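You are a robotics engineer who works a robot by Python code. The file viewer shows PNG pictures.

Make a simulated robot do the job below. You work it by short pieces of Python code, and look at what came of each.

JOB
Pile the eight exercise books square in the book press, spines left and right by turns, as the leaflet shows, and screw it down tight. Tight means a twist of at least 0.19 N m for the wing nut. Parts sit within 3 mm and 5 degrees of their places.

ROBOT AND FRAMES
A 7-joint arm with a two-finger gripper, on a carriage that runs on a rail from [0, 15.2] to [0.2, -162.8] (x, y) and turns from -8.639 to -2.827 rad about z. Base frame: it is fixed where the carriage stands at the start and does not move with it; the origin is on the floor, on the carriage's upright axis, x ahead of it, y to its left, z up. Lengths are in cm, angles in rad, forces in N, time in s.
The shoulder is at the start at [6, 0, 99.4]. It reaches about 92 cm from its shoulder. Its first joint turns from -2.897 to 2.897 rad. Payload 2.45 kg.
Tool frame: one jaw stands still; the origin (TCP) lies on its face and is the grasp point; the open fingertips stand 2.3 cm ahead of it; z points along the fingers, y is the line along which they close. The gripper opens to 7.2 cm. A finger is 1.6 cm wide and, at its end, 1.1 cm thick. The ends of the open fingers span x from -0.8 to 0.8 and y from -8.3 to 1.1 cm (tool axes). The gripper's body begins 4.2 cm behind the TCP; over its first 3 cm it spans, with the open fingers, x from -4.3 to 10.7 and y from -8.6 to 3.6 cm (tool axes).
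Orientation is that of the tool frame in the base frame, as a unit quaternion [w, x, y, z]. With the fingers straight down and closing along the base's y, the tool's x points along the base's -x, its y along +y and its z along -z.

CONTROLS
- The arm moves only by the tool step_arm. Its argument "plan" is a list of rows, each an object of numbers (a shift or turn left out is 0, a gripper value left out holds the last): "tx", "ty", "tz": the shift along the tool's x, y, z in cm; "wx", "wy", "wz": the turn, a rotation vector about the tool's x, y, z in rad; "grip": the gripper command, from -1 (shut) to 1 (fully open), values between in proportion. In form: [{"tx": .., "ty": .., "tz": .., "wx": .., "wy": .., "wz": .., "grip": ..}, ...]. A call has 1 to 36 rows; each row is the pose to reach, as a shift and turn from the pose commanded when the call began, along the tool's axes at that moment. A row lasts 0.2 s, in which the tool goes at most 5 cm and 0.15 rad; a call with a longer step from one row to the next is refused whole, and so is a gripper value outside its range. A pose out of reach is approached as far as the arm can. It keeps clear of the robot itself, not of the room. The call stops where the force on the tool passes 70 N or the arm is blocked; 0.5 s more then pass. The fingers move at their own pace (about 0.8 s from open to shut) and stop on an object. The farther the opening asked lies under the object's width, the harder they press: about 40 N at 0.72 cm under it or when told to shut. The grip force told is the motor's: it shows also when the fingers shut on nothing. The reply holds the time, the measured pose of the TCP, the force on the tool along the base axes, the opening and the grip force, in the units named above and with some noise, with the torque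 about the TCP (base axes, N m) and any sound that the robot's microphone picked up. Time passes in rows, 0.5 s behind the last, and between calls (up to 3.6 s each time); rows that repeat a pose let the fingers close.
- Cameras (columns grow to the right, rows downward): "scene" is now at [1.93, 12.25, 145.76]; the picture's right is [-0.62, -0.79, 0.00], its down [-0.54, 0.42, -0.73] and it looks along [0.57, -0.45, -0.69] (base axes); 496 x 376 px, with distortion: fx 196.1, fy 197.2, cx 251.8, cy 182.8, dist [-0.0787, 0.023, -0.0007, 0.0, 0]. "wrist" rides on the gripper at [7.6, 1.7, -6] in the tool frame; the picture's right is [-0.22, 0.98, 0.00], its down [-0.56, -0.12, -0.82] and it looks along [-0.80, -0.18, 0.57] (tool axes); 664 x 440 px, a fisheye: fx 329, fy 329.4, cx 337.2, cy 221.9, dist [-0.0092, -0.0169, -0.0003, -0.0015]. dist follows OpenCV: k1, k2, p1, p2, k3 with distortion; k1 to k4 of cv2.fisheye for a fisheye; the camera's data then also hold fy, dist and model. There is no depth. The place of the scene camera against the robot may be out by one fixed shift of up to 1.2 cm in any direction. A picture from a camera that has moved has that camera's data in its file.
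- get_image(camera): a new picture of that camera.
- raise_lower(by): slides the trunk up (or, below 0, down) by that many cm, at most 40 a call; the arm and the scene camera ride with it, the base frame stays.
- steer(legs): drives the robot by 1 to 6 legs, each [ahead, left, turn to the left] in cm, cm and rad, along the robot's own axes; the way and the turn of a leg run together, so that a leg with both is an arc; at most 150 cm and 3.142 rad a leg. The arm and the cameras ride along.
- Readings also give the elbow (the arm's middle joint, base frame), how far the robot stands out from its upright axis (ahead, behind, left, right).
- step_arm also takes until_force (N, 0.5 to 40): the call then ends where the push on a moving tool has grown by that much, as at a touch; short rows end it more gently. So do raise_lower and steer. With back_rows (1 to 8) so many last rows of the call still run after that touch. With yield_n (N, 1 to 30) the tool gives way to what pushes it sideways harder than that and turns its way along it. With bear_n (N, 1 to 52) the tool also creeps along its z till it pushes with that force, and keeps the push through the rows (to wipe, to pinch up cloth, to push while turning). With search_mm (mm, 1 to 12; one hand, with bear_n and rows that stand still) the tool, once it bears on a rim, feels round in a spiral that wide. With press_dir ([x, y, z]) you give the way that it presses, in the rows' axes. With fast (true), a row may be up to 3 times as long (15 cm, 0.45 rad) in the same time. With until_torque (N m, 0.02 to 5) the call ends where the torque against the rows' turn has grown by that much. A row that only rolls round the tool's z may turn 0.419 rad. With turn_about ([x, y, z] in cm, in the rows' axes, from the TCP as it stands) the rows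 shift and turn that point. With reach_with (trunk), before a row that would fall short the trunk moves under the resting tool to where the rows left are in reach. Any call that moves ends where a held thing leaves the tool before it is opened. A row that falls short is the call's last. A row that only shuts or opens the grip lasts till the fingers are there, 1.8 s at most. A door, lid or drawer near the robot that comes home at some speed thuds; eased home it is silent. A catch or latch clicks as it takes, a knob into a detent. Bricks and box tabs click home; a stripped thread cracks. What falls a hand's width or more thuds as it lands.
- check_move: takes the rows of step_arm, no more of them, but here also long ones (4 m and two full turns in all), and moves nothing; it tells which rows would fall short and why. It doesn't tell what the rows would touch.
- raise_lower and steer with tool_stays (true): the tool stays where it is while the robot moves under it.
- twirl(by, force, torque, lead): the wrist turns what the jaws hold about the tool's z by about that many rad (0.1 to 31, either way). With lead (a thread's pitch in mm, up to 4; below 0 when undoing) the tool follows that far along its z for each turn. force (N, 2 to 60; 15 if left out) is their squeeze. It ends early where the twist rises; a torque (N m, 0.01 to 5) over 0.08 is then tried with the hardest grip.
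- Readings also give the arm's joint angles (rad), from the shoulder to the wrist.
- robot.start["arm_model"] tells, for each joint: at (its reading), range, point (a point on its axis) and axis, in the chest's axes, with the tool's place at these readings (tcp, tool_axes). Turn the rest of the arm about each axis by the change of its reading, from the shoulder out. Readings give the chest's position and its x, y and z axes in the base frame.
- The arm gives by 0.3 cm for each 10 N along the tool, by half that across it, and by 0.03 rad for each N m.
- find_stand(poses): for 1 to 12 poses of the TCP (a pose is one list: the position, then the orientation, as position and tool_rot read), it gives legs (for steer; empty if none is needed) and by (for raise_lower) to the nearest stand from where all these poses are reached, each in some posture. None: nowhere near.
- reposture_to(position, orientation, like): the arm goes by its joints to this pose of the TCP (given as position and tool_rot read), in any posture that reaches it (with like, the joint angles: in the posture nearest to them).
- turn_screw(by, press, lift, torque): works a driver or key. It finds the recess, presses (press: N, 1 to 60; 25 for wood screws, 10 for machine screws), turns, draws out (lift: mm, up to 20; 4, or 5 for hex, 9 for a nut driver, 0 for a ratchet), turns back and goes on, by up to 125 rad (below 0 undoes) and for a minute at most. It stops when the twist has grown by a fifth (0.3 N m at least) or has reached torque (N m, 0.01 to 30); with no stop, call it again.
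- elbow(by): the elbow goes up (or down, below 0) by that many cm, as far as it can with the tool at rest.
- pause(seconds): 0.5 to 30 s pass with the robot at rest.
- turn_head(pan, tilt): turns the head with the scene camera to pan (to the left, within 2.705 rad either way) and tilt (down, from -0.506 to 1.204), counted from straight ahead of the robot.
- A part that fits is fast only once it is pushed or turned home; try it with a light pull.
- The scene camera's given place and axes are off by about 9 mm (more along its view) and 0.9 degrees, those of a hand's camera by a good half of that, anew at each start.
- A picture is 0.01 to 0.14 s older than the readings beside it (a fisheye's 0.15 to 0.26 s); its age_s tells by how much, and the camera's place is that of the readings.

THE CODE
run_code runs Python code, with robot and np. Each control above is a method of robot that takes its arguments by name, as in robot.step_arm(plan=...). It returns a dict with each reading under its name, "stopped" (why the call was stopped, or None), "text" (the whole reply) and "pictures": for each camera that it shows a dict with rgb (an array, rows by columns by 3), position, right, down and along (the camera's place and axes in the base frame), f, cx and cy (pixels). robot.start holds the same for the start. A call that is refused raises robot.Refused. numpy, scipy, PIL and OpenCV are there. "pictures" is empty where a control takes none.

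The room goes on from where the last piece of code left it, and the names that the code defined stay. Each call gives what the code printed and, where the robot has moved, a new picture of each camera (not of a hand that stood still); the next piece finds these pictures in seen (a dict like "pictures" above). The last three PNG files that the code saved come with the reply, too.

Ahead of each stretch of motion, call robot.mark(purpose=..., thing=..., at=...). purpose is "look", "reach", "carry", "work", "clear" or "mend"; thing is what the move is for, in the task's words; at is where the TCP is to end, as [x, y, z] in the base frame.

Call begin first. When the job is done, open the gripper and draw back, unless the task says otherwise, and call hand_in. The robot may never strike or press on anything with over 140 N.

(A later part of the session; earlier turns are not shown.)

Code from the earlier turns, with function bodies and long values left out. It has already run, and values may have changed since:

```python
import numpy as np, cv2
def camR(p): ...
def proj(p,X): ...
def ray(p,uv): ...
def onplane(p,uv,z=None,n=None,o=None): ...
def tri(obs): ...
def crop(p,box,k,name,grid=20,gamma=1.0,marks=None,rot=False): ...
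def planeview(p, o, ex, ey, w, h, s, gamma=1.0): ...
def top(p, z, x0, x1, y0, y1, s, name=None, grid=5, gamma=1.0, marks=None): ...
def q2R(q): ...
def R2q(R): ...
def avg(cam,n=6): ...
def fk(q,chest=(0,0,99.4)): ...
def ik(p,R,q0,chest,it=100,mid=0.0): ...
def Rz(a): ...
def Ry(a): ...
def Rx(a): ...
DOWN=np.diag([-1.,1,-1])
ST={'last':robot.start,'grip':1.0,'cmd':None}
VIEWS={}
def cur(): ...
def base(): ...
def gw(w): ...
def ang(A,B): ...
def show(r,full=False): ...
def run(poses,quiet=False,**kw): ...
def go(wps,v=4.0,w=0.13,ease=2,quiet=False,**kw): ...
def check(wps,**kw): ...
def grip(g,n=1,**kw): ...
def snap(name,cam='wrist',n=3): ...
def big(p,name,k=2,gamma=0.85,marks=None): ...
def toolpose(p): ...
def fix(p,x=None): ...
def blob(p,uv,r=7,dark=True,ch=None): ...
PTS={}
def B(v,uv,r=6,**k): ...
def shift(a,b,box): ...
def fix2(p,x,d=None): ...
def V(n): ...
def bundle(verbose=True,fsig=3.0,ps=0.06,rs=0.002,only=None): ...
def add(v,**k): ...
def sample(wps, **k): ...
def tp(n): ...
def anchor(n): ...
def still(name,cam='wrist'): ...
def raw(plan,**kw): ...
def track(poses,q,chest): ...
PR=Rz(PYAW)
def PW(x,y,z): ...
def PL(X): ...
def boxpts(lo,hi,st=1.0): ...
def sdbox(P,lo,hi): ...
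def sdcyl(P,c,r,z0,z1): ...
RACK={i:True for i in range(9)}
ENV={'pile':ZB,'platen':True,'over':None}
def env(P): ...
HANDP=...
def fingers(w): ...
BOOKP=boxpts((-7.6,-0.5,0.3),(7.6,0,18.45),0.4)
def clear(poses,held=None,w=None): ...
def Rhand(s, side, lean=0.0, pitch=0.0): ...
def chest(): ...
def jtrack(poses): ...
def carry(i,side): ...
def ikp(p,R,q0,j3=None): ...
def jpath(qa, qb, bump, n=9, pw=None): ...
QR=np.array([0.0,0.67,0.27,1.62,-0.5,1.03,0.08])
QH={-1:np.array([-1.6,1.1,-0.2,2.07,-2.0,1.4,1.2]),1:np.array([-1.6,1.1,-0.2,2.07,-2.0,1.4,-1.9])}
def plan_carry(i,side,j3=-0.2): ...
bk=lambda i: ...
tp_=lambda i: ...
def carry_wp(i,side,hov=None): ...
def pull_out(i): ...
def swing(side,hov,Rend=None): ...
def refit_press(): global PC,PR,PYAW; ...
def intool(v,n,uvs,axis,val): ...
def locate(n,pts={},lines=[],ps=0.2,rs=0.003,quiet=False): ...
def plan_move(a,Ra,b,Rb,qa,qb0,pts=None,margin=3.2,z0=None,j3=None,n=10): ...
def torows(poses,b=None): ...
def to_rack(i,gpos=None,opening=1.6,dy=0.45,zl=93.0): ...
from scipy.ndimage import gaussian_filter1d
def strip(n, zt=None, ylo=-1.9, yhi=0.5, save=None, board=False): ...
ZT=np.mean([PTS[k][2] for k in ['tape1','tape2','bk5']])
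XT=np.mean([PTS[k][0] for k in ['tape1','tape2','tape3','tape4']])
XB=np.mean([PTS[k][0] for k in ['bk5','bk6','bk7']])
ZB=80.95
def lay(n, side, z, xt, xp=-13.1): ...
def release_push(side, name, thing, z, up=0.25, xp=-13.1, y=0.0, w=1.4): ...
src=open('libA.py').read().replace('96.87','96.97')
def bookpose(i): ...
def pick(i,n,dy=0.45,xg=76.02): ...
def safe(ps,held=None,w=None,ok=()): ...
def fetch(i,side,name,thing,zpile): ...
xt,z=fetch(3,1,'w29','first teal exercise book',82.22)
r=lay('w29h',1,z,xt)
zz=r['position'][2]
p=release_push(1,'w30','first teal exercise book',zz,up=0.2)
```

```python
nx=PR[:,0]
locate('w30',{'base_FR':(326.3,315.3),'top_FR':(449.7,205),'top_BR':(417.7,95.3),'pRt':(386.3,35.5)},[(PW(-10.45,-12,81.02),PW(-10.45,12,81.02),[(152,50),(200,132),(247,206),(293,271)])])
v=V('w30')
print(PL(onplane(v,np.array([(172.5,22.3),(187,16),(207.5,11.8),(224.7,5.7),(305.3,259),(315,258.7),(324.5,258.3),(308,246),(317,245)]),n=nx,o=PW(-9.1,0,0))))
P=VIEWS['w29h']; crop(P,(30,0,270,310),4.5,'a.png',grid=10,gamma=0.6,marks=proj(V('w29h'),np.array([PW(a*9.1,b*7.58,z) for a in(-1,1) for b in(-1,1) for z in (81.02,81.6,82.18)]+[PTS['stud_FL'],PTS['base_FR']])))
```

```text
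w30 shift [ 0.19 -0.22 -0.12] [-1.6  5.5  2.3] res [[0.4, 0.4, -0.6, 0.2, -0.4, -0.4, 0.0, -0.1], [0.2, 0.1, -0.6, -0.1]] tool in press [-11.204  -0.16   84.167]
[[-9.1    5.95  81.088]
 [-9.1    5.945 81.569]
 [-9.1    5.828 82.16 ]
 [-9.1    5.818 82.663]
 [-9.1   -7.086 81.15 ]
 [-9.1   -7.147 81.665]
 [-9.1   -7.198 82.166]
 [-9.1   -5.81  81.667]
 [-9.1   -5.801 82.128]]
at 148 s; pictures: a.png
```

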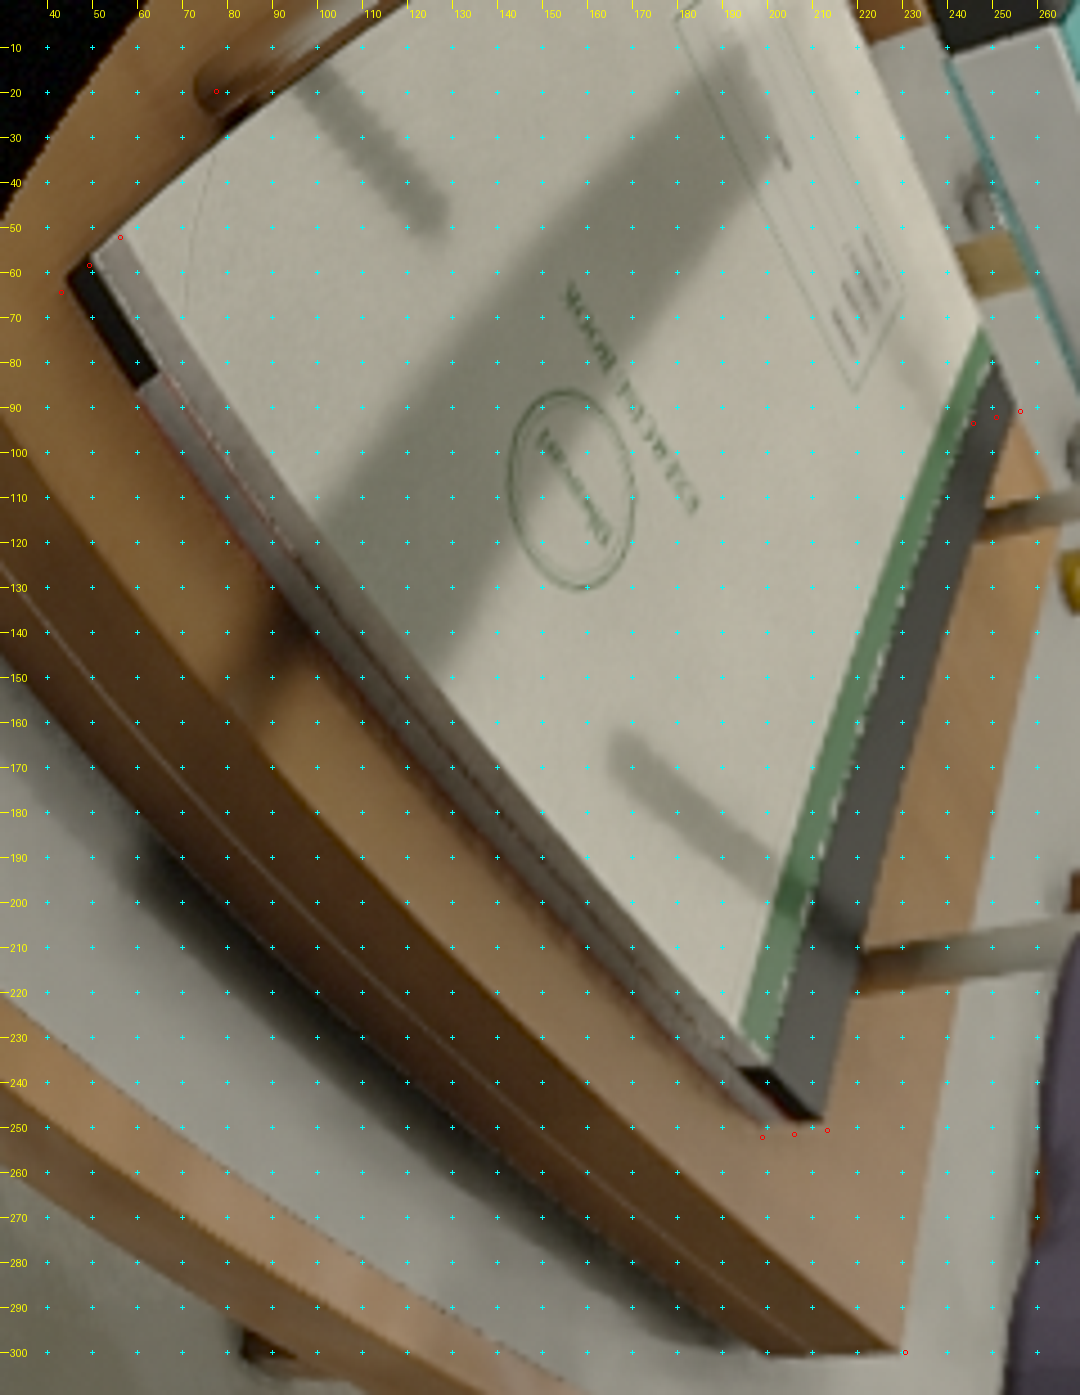

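```python
v=V('w29h'); print(PL(onplane(v,np.array([(56.3,50.5),(212.3,248),(255.5,89)]),82.15)), PL(onplane(v,np.array([(44,61),(198.5,249)]),81.02)))
xt,z=fetch(0,-1,'w31','first purple exercise book',82.72)
r=lay('w31h',-1,z,xt); zz=r['position'][2]; assert abs(zz-z)<0.3
p=release_push(-1,'w32','first purple exercise book',zz,up=0.2)
crop(p,(200,0,500,330),4,'a.png',grid=10,gamma=0.5)
```

```text
[[-9.025  7.648 82.15 ]
 [-8.976 -7.442 82.15 ]
 [ 9.195 -7.385 82.15 ]] [[-8.957  7.68  81.02 ]
 [-8.918 -7.465 81.02 ]]
33 rows; clearances {('hand', 'table'): (1.99, 2)}
t 155.4 p [75.19, -43.91, 102.46] q [-0.002, 0.001, 1.0, 0.002] F [-0.1, -0.6, -0.8] T [0.01, -0.01, 0.04] w 1.62 gf 0.1 J [-0.06  1.11  0.35  0.72 -0.79  1.61 -0.18]
  >> joints allow a turn about the tool's z of: [3.491, -2.967]
left face at -44.199035376247856 model -44.2
t 157.4 p [76.11, -43.62, 97.02] q [0.003, 0.0, 1.0, -0.003] F [0.3, -0.7, -0.3] T [0.02, -0.02, -0.02] w 1.62 gf 0.1 J [-0.07  1.19  0.34  0.7  -0.78  1.52 -0.14]
  >> joints allow a turn about the tool's z of: [3.316, -2.967]
w31b zt 0.12 left/right [[-0.51, -1.03], [-0.51, -1.01]] tape x 6.17
t 159.2 p [75.92, -44.05, 97.19] q [-0.001, 0.0, 1.0, 0.0] F [0.0, -0.8, 0.6] T [-0.11, -0.01, 0.05] w 0.56 gf 38.3 J [-0.07  1.2   0.34  0.7  -0.78  1.53 -0.15]
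  >> mean force: [0.75, -0.45, 0.44]
  >> joints allow a turn about the tool's z of: [3.316, -2.967]
w31c zt 0.11 left/right [[0.03, -0.47], [0.03, -0.47]] tape x 6.17
t 161.9 p [58.69, -44.15, 103.77] q [-0.001, 0.0, 1.0, 0.001] F [-0.2, 0.5, -2.2] T [-0.01, 0.0, -0.01] w 0.56 gf 39.0 J [ 0.1   0.67  0.49  1.66 -0.66  1.06  0.25]
  >> joints allow a turn about the tool's z of: [4.887, -3.491]
17 rows; clearances {('held', 'stud'): (1.45, 13)}
t 165.7 p [29.67, -15.76, 91.72] q [-0.492, 0.488, -0.509, 0.51] F [-0.7, -0.6, -0.7] T [-0.02, 0.11, 0.03] w 0.56 gf 38.8 J [-1.55  1.11 -0.14  2.05 -2.15  1.75  1.05]
  >> joints allow a turn about the tool's z of: [2.443, -2.967]
w31h zt 0.30 left/right [[-0.03, -0.53], [-0.03, -0.53]] tape x 6.15
tape 6.17 6.15 hover [-13.181   0.024  91.927] [ 1.    -0.004  0.003]
laid at [-12.987   0.065  82.72 ] F [0.3, 0.4, 0.9] stopped in row 21: the force on the tool changed by as much as was asked; the commanded pose now lies on the row's line, as far along as the tool got
t 173.3 p [26.92, -15.52, 83.41] q [0.49, -0.495, 0.509, -0.506] F [0.4, 0.0, -0.3] T [0.02, 0.03, -0.02] w 1.38 gf 0.1 J [-1.58  1.31 -0.09  1.92 -2.11  1.78  1.1 ]
  >> joints allow a turn about the tool's z of: [2.443, -2.793]
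pushed to [-11.458   0.14   83.56 ] F [-0.8, 0.5, -0.1] stopped in row 14: the force on the tool changed by as much as was asked; the commanded pose now lies on the row's line, as far along as the tool got
[-11.417   0.187  83.499]
at 177 s; pictures: scene, wrist, c.png, b.png, a.png
```

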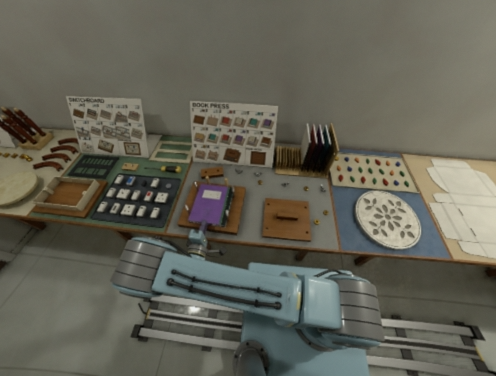

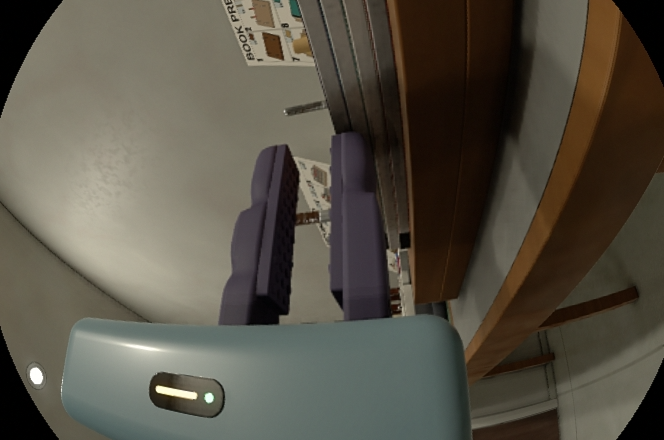

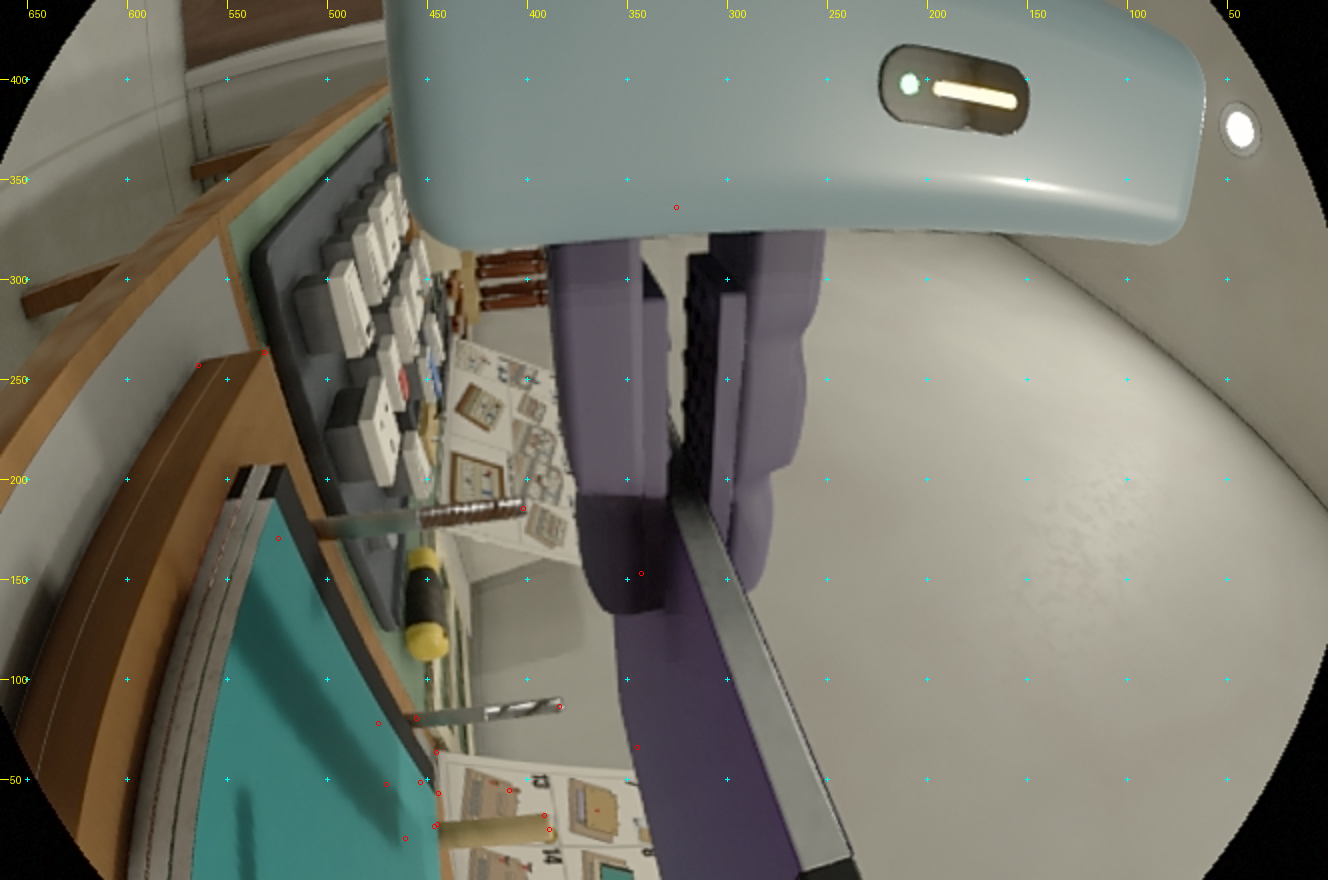

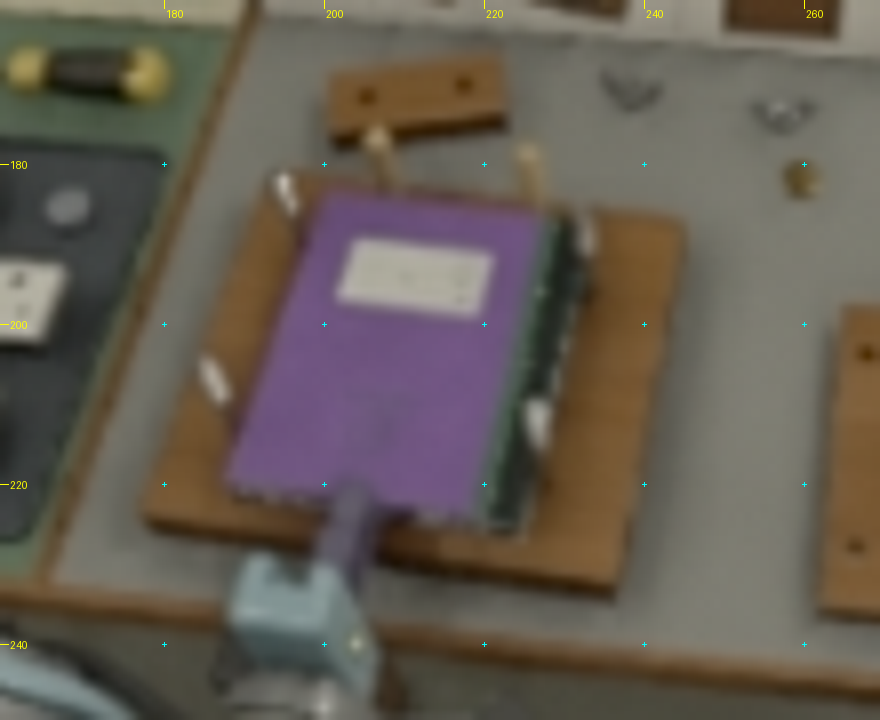

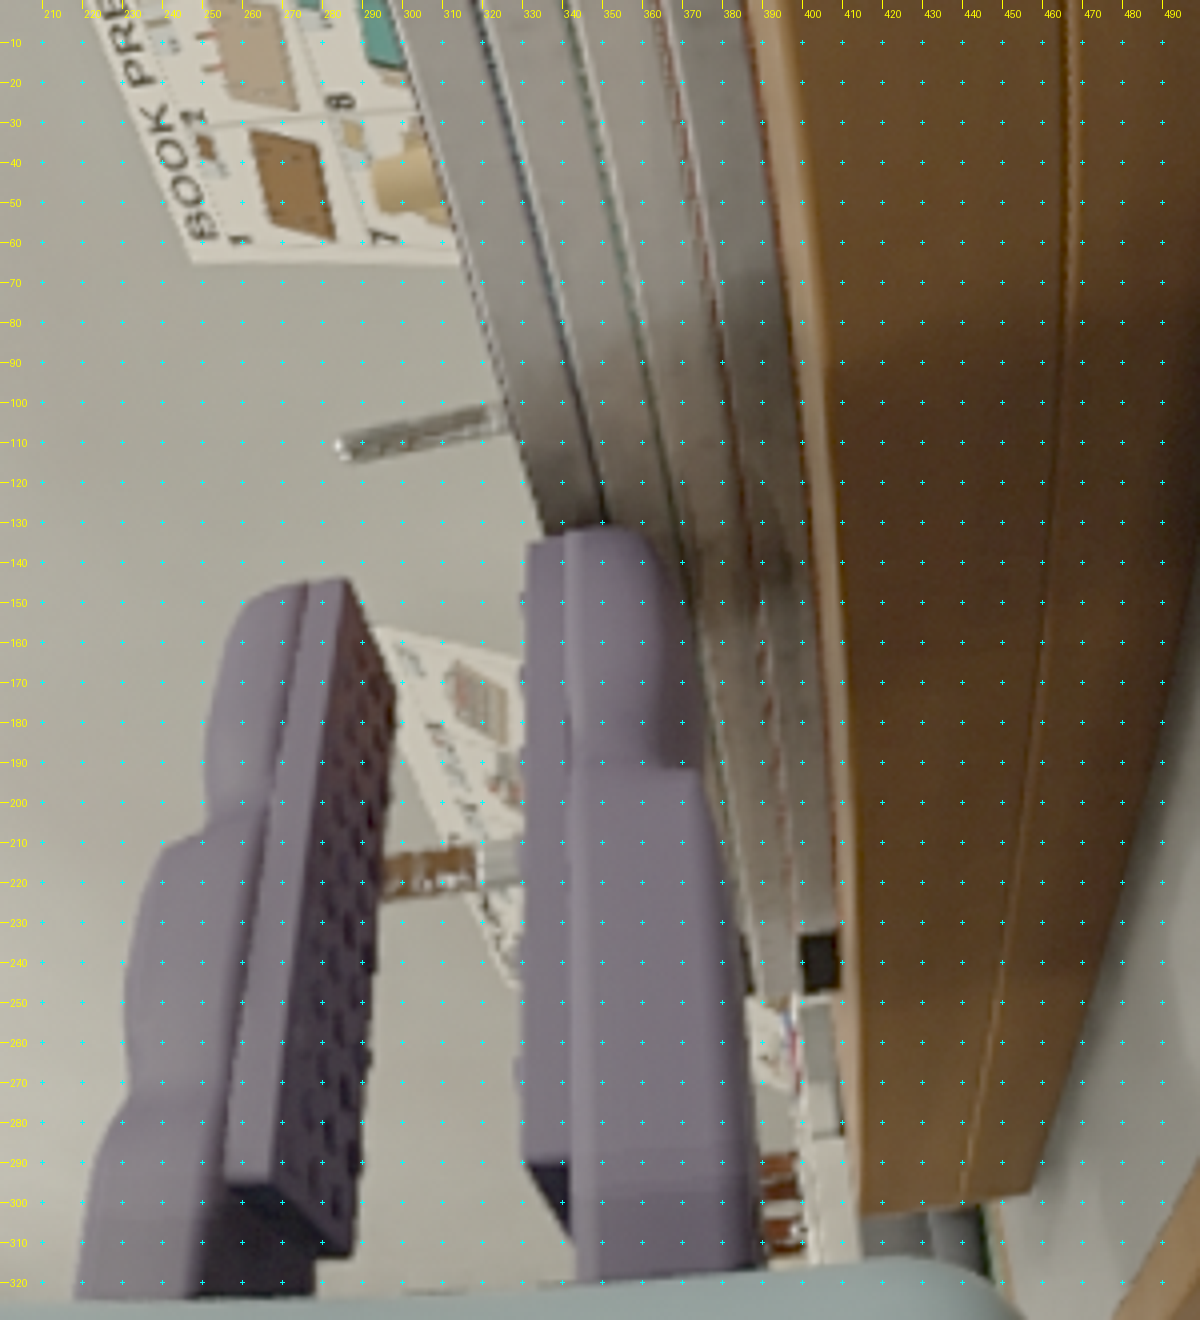

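```python
ENV['pile']=83.3; ST['cmd']=None
print(PTS['bd_top'],PTS['bd_bk'],PTS['bd_h1'],PTS['bd_h2'],PTS['bk7'])
gb=np.array([76.02,-68.24,97.17])
robot.mark(purpose='reach',thing='middle board',at=gb.tolist())
wp,dn=to_rack(8,gpos=gb,zl=96); ps=sample(wp,w=0.145); safe(ps)
rr=robot.check_move(plan=torows(ps[:36])); assert 'every row' in rr['text'],rr['text']
r=run(ps); p=still('w33'); t,R=anchor('w33'); v=V('w33')
big(p,'a.png',gamma=0.7,marks=proj(v,np.array([PTS[k] for k in ['bd_bk','bk5','bk6','bk7','tape4']]+[[x,y,96.97] for x in (72,74,76) for y in (-68.24,-68.8)])))
```

```text
[ 66.134 -68.208  97.042] [ 85.842 -68.23   97.042] [ 67.726 -68.159  93.781] [ 67.791 -68.295  82.076] [ 83.639 -65.284  97.047]
24 rows; clearances {}
t 182.3 p [75.08, -67.74, 102.26] q [0.0, 0.0, 1.0, 0.001] F [-0.5, -0.1, -0.6] T [0.0, -0.01, 0.0] w 1.6 gf 0.2 J [ 0.27  1.09  0.3   0.75 -0.74  1.58 -0.52]
  >> joints allow a turn about the tool's z of: [4.189, -2.618]
at 183 s; pictures: scene, wrist, a.png
```

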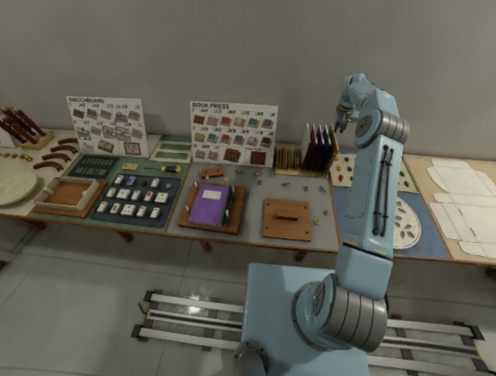

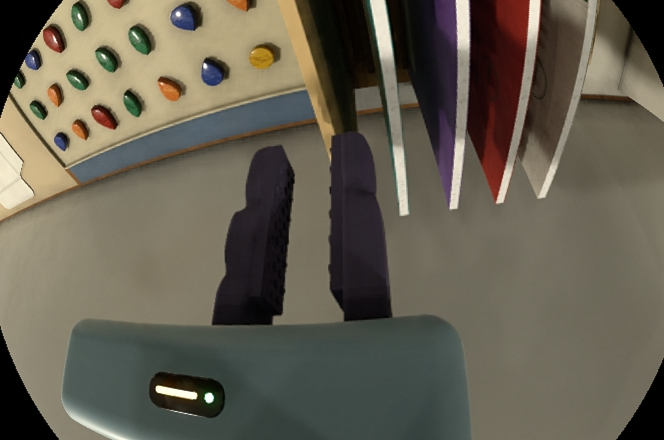

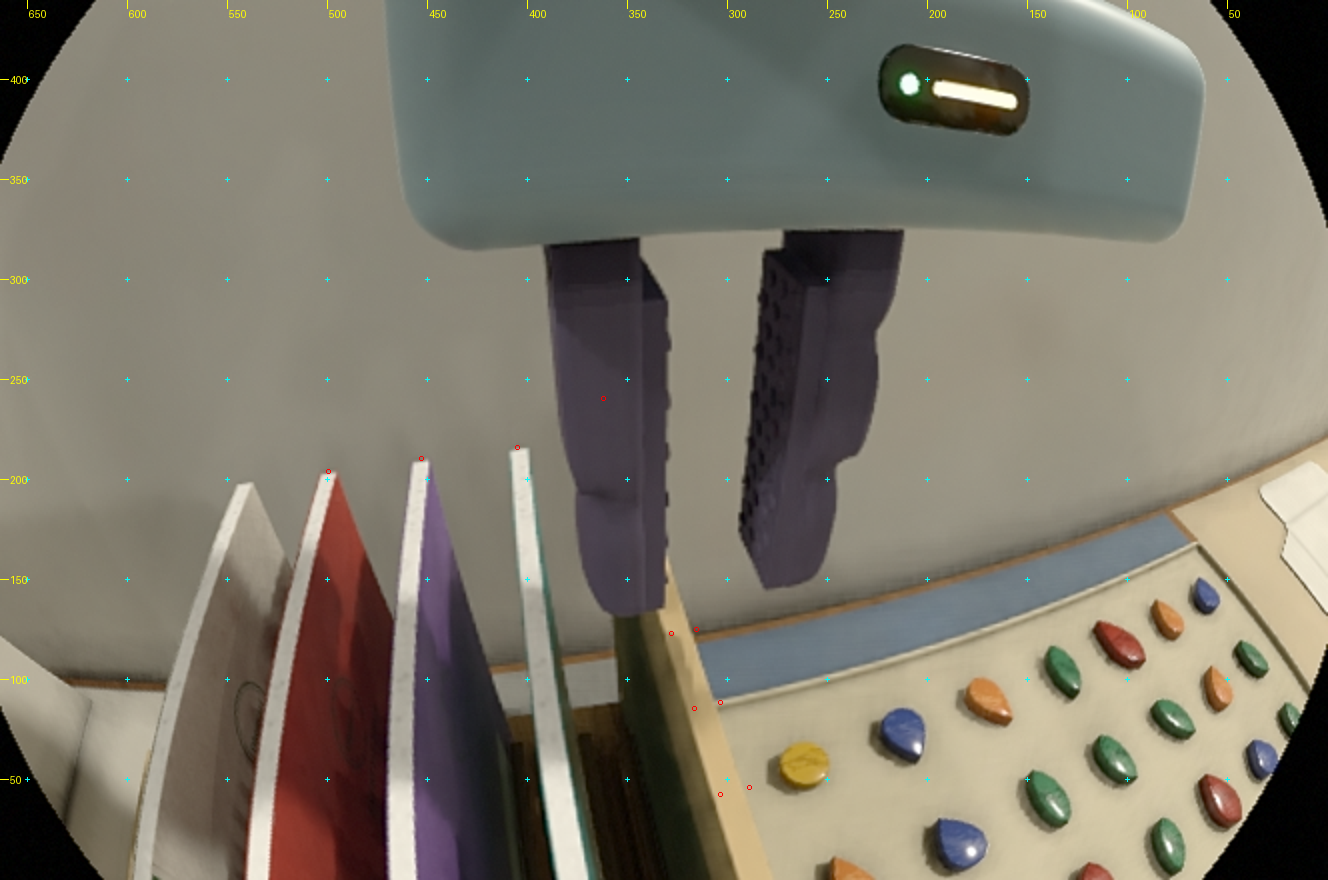

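```python
E=onplane(v,np.array([(322,85),(309,43),(307.3,85),(292.5,43)]),96.97); print(E)
yl=E[:2,1].mean(); g=np.array([76.02,yl,97.17])
r=go([(g+[0,0.45,3.0],DOWN,None,1.3),(g+[0,0.45,0],DOWN,None,1.2)],ease=1.5)
p=still('w34'); strip('w34',save='c.png'); v=V('w34')
crop(p,(380,180,664,320),5.5,'a.png',grid=10,gamma=0.7,marks=proj(v,np.array([PTS[k] for k in ['bd_bk','bk5','bk6','bk7','tape4']])))
crop(p,(200,0,664,200),3.4,'b.png',grid=20,gamma=0.7)
```

```text
[[ 74.037 -68.023  96.97 ]
 [ 72.082 -68.043  96.97 ]
 [ 73.9   -68.593  96.97 ]
 [ 71.927 -68.63   96.97 ]]
t 184.4 p [76.1, -67.71, 97.14] q [0.0, 0.0, 1.0, -0.001] F [0.1, 0.0, -0.3] T [0.01, -0.01, -0.02] w 1.6 gf 0.0 J [ 0.26  1.18  0.3   0.72 -0.73  1.51 -0.49]
  >> joints allow a turn about the tool's z of: [3.84, -2.618]
w34 zt 0.13 left/right [[-0.43, -0.87], [-0.43, -1.01]] tape x 6.23
at 185 s; pictures: scene, wrist, c.png, a.png, b.png
```

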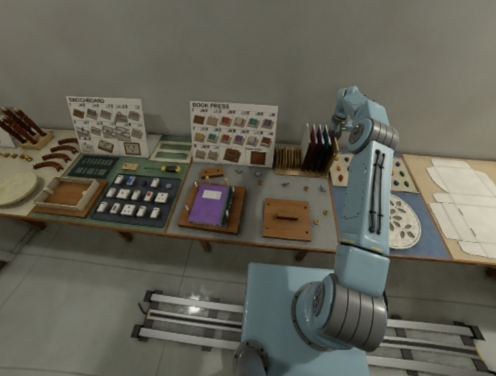

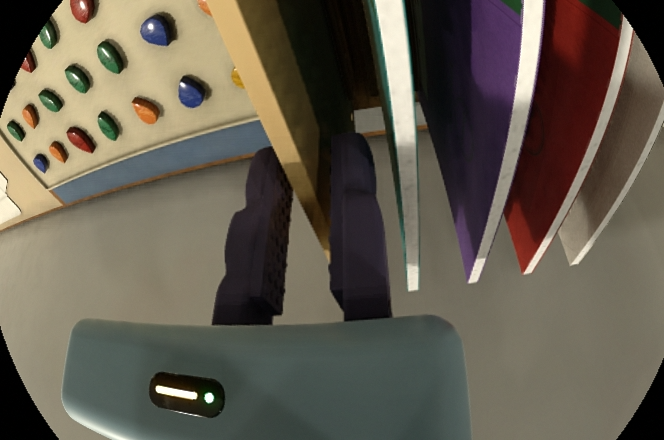

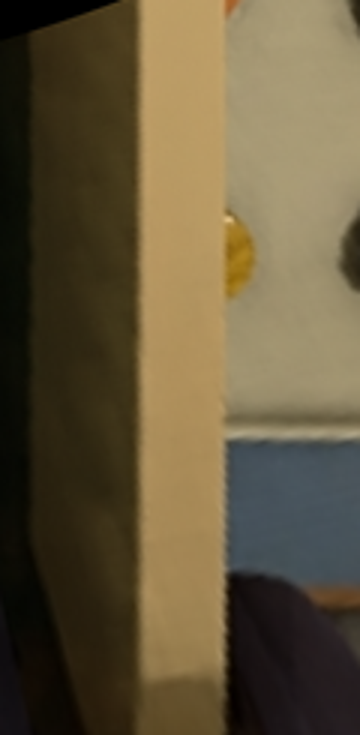

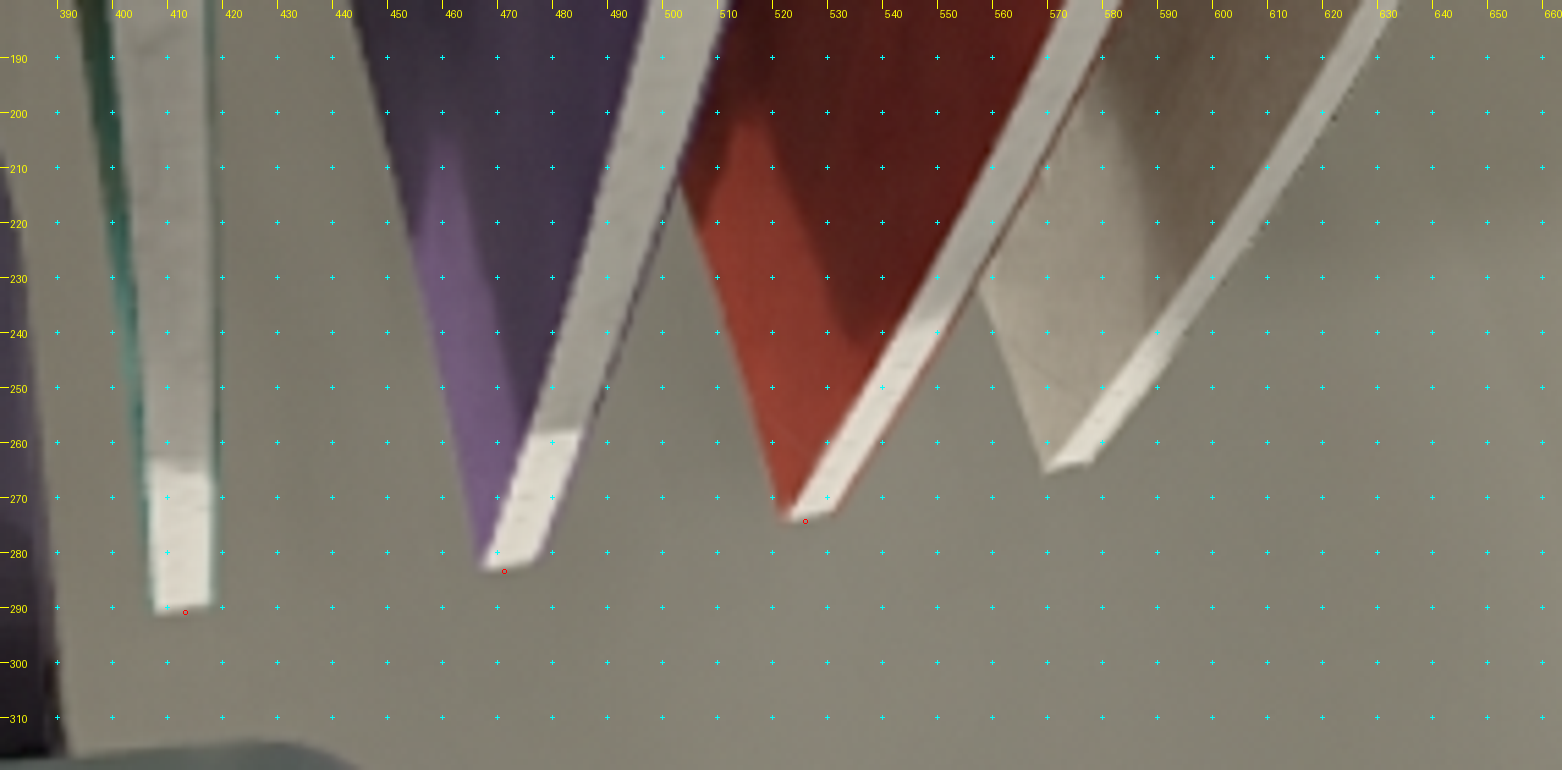

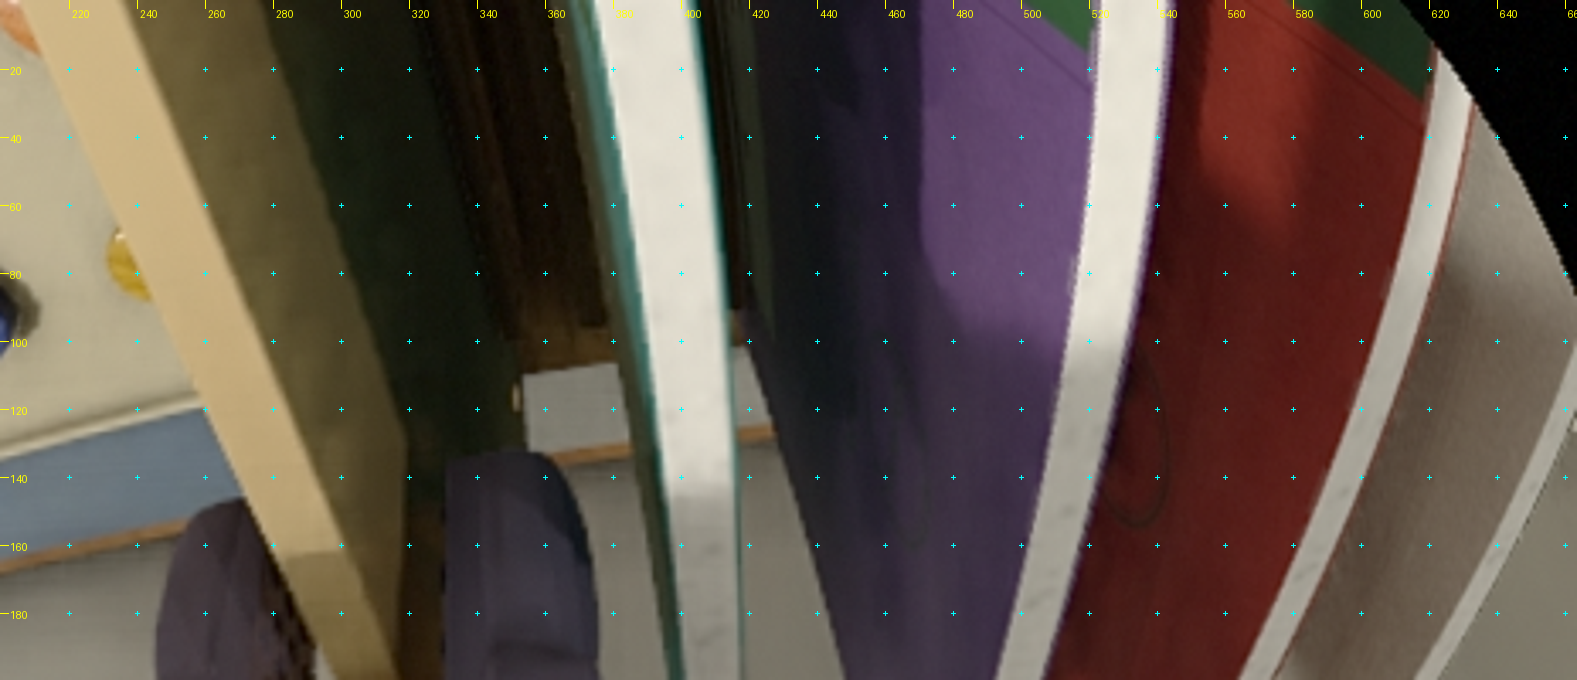

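```python
def edgepts(p,A,B,n=12,rng=7,pol=1,ch=None,f=(0,1),mask=None):
    # edge points near the picture of segment A-B; pol=+1: brighter to the left of the way from A to B in the picture
    X=np.linspace(A+(B-A)*f[0],A+(B-A)*f[1],n); U=proj(p,X); U2=proj(p,X+(B-A)*1e-3); out=[]
    img=(p['rgb'].min(2) if ch is None else p['rgb'][...,ch]).astype(np.float32)
    for u,u2 in zip(U,U2):
        d=(u2-u)/np.linalg.norm(u2-u); nn=np.array([d[1],-d[0]]); s=np.arange(-rng,rng+.01,0.25)
        P=u+s[:,None,None]*nn+np.linspace(-2,2,5)[None,:,None]*d
        if P[...,0].min()<1 or P[...,1].min()<1 or P[...,0].max()>662 or P[...,1].max()>438: continue
        pr=cv2.remap(img,P[...,0].astype(np.float32),P[...,1].astype(np.float32),cv2.INTER_LINEAR).mean(1)
        g=gaussian_filter1d(pr,3,order=1)*(pol if pol else 1); g=g if pol else np.abs(g); k=int(g.argmax())
        if 0<k<len(s)-1 and g[k]>1.0: out.append(u+s[k]*nn)
    return np.array(out)
def rackloc(n,pts):
    for it in range(2):
        v=V(n); L=[]
        for i,k in((7,'bk7'),(6,'bk6'),(5,'bk5')):
            y=PTS[k][1]-0.55; A=np.array([72.5,y,97.04]); B_=np.array([83,y,97.04])
            e=edgepts(v,A,B_,8,9 if it==0 else 4,pol=1); L.append((A,B_,e))
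        locate(n,pts,L,quiet=it==0)
    t,R=tp(n); c=np.array([76.0,-68.22,97.04]); print('board top centre in tool',R.T@(c-t),'tilt',R.T@[0,0,-1.0]); return R.T@(c-t),R
locate('w34',{'bk7':(418.7,289.3),'bk6':(477.5,281.3),'bk5':(531.7,272)})
c,R=rackloc('w34',{'bk7':(418.7,289.3),'bk6':(477.5,281.3),'bk5':(531.7,272)})
t,R=anchor('w34'); e=t+R@[0,-0.42,0]; e[2]=t[2]+0.1
r=run([(e,DOWN,None),(e,DOWN,-1.0),(e,DOWN,-1.0),(e,DOWN,-1.0)])
p=snap('w35'); strip('w35')
crop(p,(400,230,600,310),7,'a.png',grid=10,gamma=0.7); crop(p,(320,80,400,150),12,'b.png',grid=10,gamma=0.5)
```

```text
w34 shift [ 0.18 -0.27 -0.02] [ 0.3 -0.2 -1.2] res [[0.2, -0.2, -0.3, 0.1, 0.0, 0.1]] tool in press [ 35.185 -50.422  97.085]
w34 shift [ 0.2  -0.25 -0.05] [ 4.3 -0.2 -3.8] res 0.33696281224737845 tool in press [ 35.201 -50.4    97.044]
board top centre in tool [ 0.182 -0.305  0.004] tilt [-0.003 -0.001  1.   ]
t 186.1 p [75.89, -68.14, 97.31] q [0.005, 0.0, 1.0, 0.0] F [0.2, -0.1, 1.2] T [-0.03, -0.01, 0.02] w 0.6 gf 39.7 J [ 0.26  1.18  0.3   0.73 -0.72  1.49 -0.49]
  >> mean force: [0.29, -0.37, 0.88]
  >> joints allow a turn about the tool's z of: [3.84, -2.618]
w35 zt 0.20 left/right [[0.03, -0.55], [0.03, -0.55]] tape x 6.35
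at 186 s; pictures: scene, wrist, a.png, b.png
```

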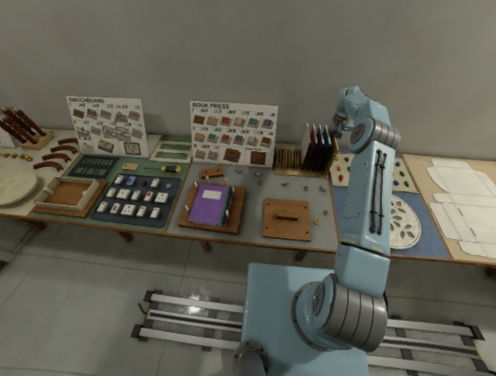

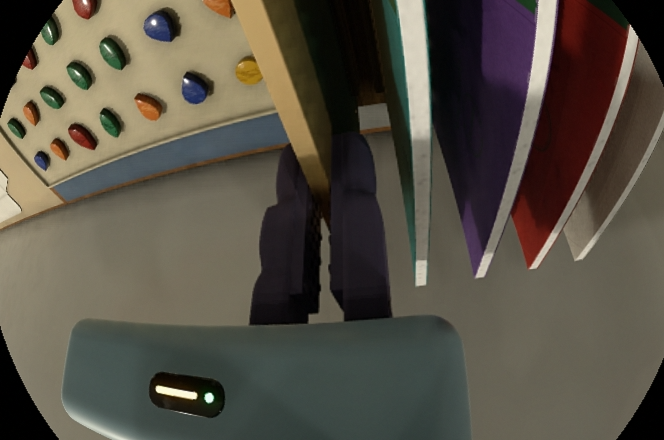

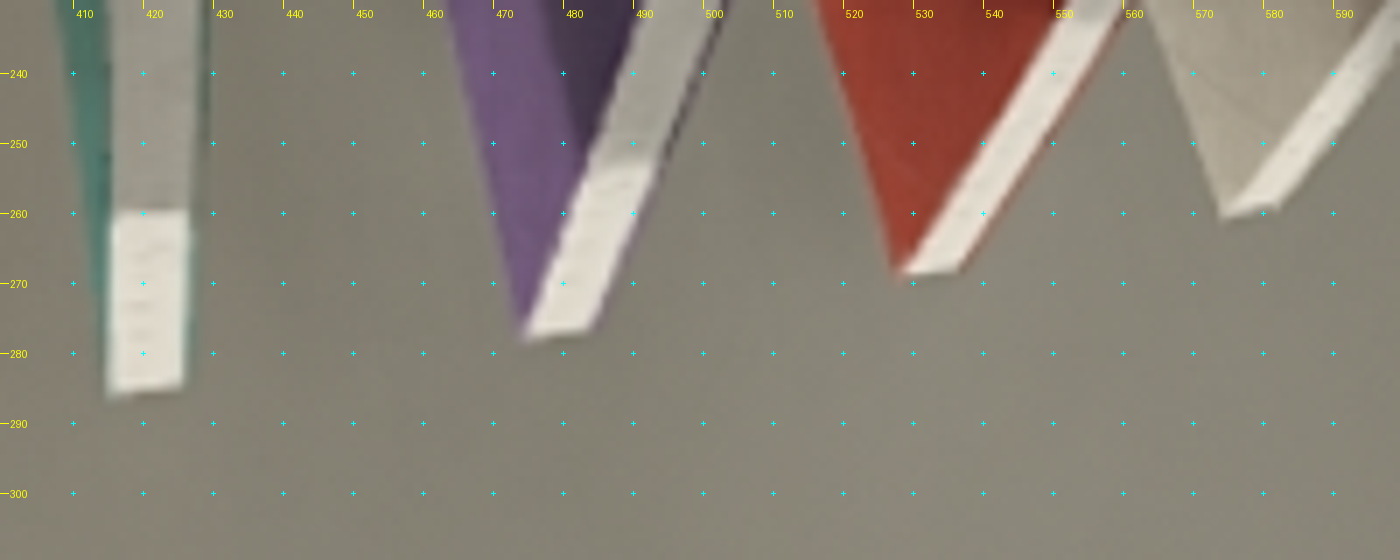

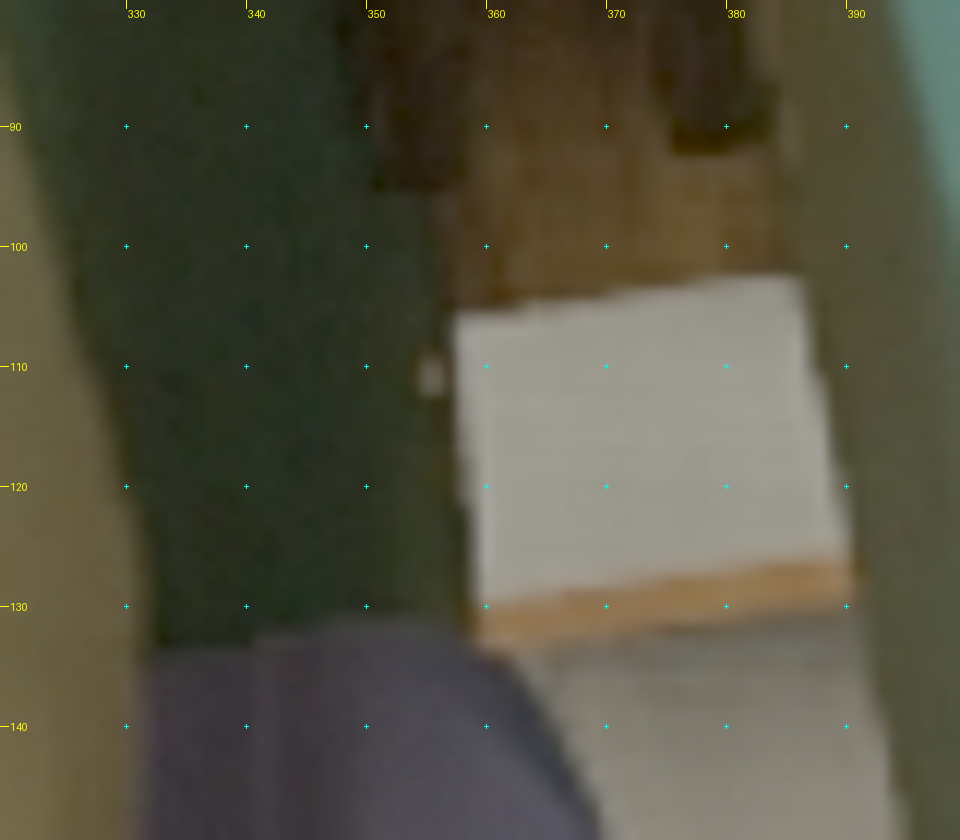

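```python
print(toolpose(VIEWS['w34'])[1][:,2],toolpose(VIEWS['w35'])[1][:,2],VIEWS['w35']['R'][:,2])
print(shift(VIEWS['w34'],VIEWS['w35'],(20,20,148,148)))
pts35={'bk7':(426,284.5),'bk6':(484,276.2),'bk5':(537,267.8)}
locate('w35',pts35); c,R35=rackloc('w35',pts35)
t35,_=tp('w35')
HOLES=np.array([R35.T@(np.array([76.0+a*8.26,-68.22,z])-t35) for a in(-1,1) for z in (93.75,82.12)]); print(HOLES)
print(proj(V('w35'),t35+HOLES@R35.T))
RACK[8]=False
BOARDP=boxpts((-9.85,-0.6,0.2),(9.85,0,18.4),0.4)
robot.mark(purpose='carry',thing='middle board',at=PW(-9.3,0,84.8).tolist())
ST['cmd']=(t35,R35); g=t35; a=np.array([56.0,-66.5,104.0])
wp1=[(g+[0,0,2.5],R35,None,1.2),(g+[-1.5,0,4.8],R35,None,2.0),(g+[-17,0,6.5],DOWN,None,3.5),(a,DOWN,None,3.5)]
hov=PW(-9.3,0,91.6); BK2=boxpts((-9.85,-0.5,0.3),(9.85,0,18.45),1.6); BK2=BK2[BK2[:,1]==0]
wp2,bump=plan_move(a,DOWN,hov,Rhand(1,-1),QR,QH[-1],pts=BK2,margin=3.5,j3=-0.15)
ps=sample(wp1+wp2,w=0.14); clear(ps,BOARDP,0.6); T=jtrack(ps); print(np.c_[T[::3,:7],np.array([p[0] for p in ps])[::3]])
print(robot.check_move(plan=torows(ps[:36]))['text'])
```

```text
[-0.003 -0.003 -1.   ] [ 0.006 -0.003 -1.   ] [ 0.01  0.   -1.  ]
((1.9387559501315863, -3.4414037776211615), 0.8917207638733089)
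w35 shift [ 0.15 -0.14  0.06] [-0.4 -0.4 -0.5] res [[0.2, -0.1, -0.3, 0.5, 0.0, -0.3]] tool in press [ 35.184 -50.819  97.226]
w35 shift [ 0.17 -0.13  0.02] [ 3.2 -0.3 -2.7] res 0.3839688196804771 tool in press [ 35.202 -50.803  97.184]
board top centre in tool [0.17  0.097 0.143] tilt [0.007 0.    1.   ]
[[ 8.452  0.087  3.377]
 [ 8.531  0.087 15.007]
 [-8.068  0.108  3.488]
 [-7.989  0.108 15.118]]
[[264.334 -95.976]
 [302.862 -94.291]
 [365.966 240.8  ]
 [356.666 113.277]]
28 rows; clearances {('fing', 'books'): (1.01, 0), ('held', 'table'): (1.03, 0), ('held', 'books'): (1.82, 9), ('held', 'wall'): (1.86, 1), ('held', 'stud'): (2.4, 27)}
[[  0.258   1.188   0.296   0.694  -0.729   1.522  -0.506  76.169 -68.318  97.496]
 [  0.272   1.105   0.299   0.769  -0.726   1.534  -0.506  75.044 -68.318 101.036]
 [  0.392   0.824   0.352   1.331  -0.633   1.216  -0.327  66.157 -68.318 102.917]
 [  0.446   0.61    0.378   1.737  -0.578   1.002  -0.206  56.889 -66.167 103.898]
 [  0.085   0.56    0.29    1.831  -0.834   1.08    0.041  54.675 -55.148 104.072]
 [ -0.327   0.574   0.203   1.888  -1.18    1.214   0.329  52.154 -43.94  104.124]
 [ -0.686   0.657   0.131   1.938  -1.522   1.363   0.589  48.643 -34.049 102.67 ]
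 [ -0.995   0.806   0.053   1.979  -1.834   1.524   0.795  43.868 -25.693  99.222]
 [ -1.266   0.989  -0.038   2.011  -2.11    1.682   0.95   37.922 -19.275  94.668]
 [ -1.433   1.116  -0.105   2.024  -2.273   1.781   1.028  33.522 -15.948  91.6  ]]
every row is in reach
at 186 s; pictures: scene, wrist
```

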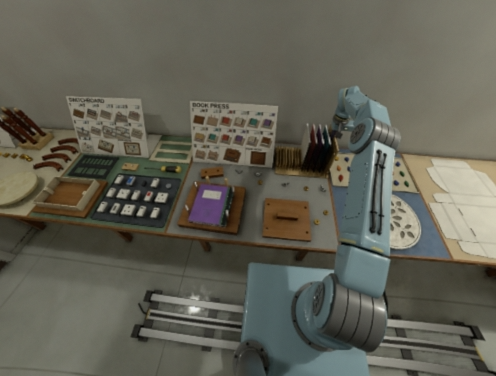

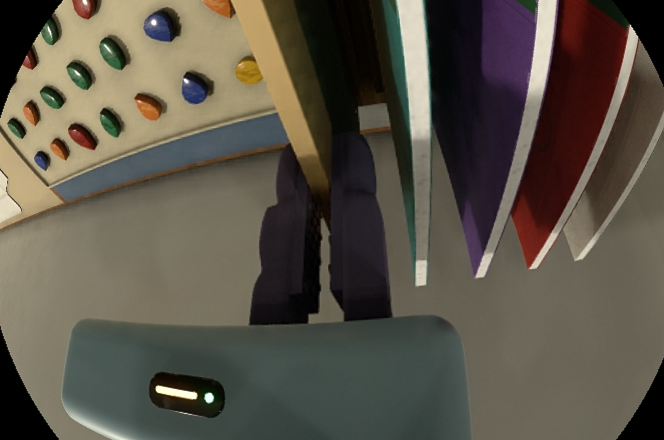

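```python
HB=Rz(0.007)@Rhand(1,-1); cB=np.array([0.23,0,9.25]); pB=PW(0,0,0)-HB@cB; print(PL(pB))
wp2[-1]=(pB+[0,0,91.6],HB); 
ps=sample(wp1+wp2+[(pB+[0,0,90.3],HB,None,0.8)],w=0.14); safe(ps,BOARDP,0.6,ok=[('held','stud')])
r=run(ps)
p=still('w36'); v=V('w36'); t,R=tp('w36'); print(PL(t),PR.T@R)
m=proj(v,np.vstack([list(PTS.values()),t+HOLES*[1,0,1]@R.T]))
crop(p,(290,0,470,210),7,'a.png',grid=10,gamma=0.6,marks=m); crop(p,(370,130,620,300),6,'b.png',grid=10,gamma=0.6,marks=m)
```

```text
[-9.251  0.165  0.   ]
30 rows; clearances {('fing', 'books'): (1.08, 2), ('held', 'books'): (1.66, 9), ('held', 'stud'): (1.1, 29)}
t 192.5 p [33.52, -15.65, 90.5] q [-0.491, 0.495, -0.506, 0.507] F [-0.2, -0.6, -1.2] T [0.02, 0.11, 0.0] w 0.6 gf 39.0 J [-1.42  1.14 -0.09  2.01 -2.29  1.8   1.02]
  >> joints allow a turn about the tool's z of: [2.443, -4.014]
[-9.256  0.205 90.649] [[ 0.004 -0.     1.   ]
 [-1.    -0.002  0.004]
 [ 0.002 -1.    -0.   ]]
at 193 s; pictures: scene, wrist, a.png, b.png
```

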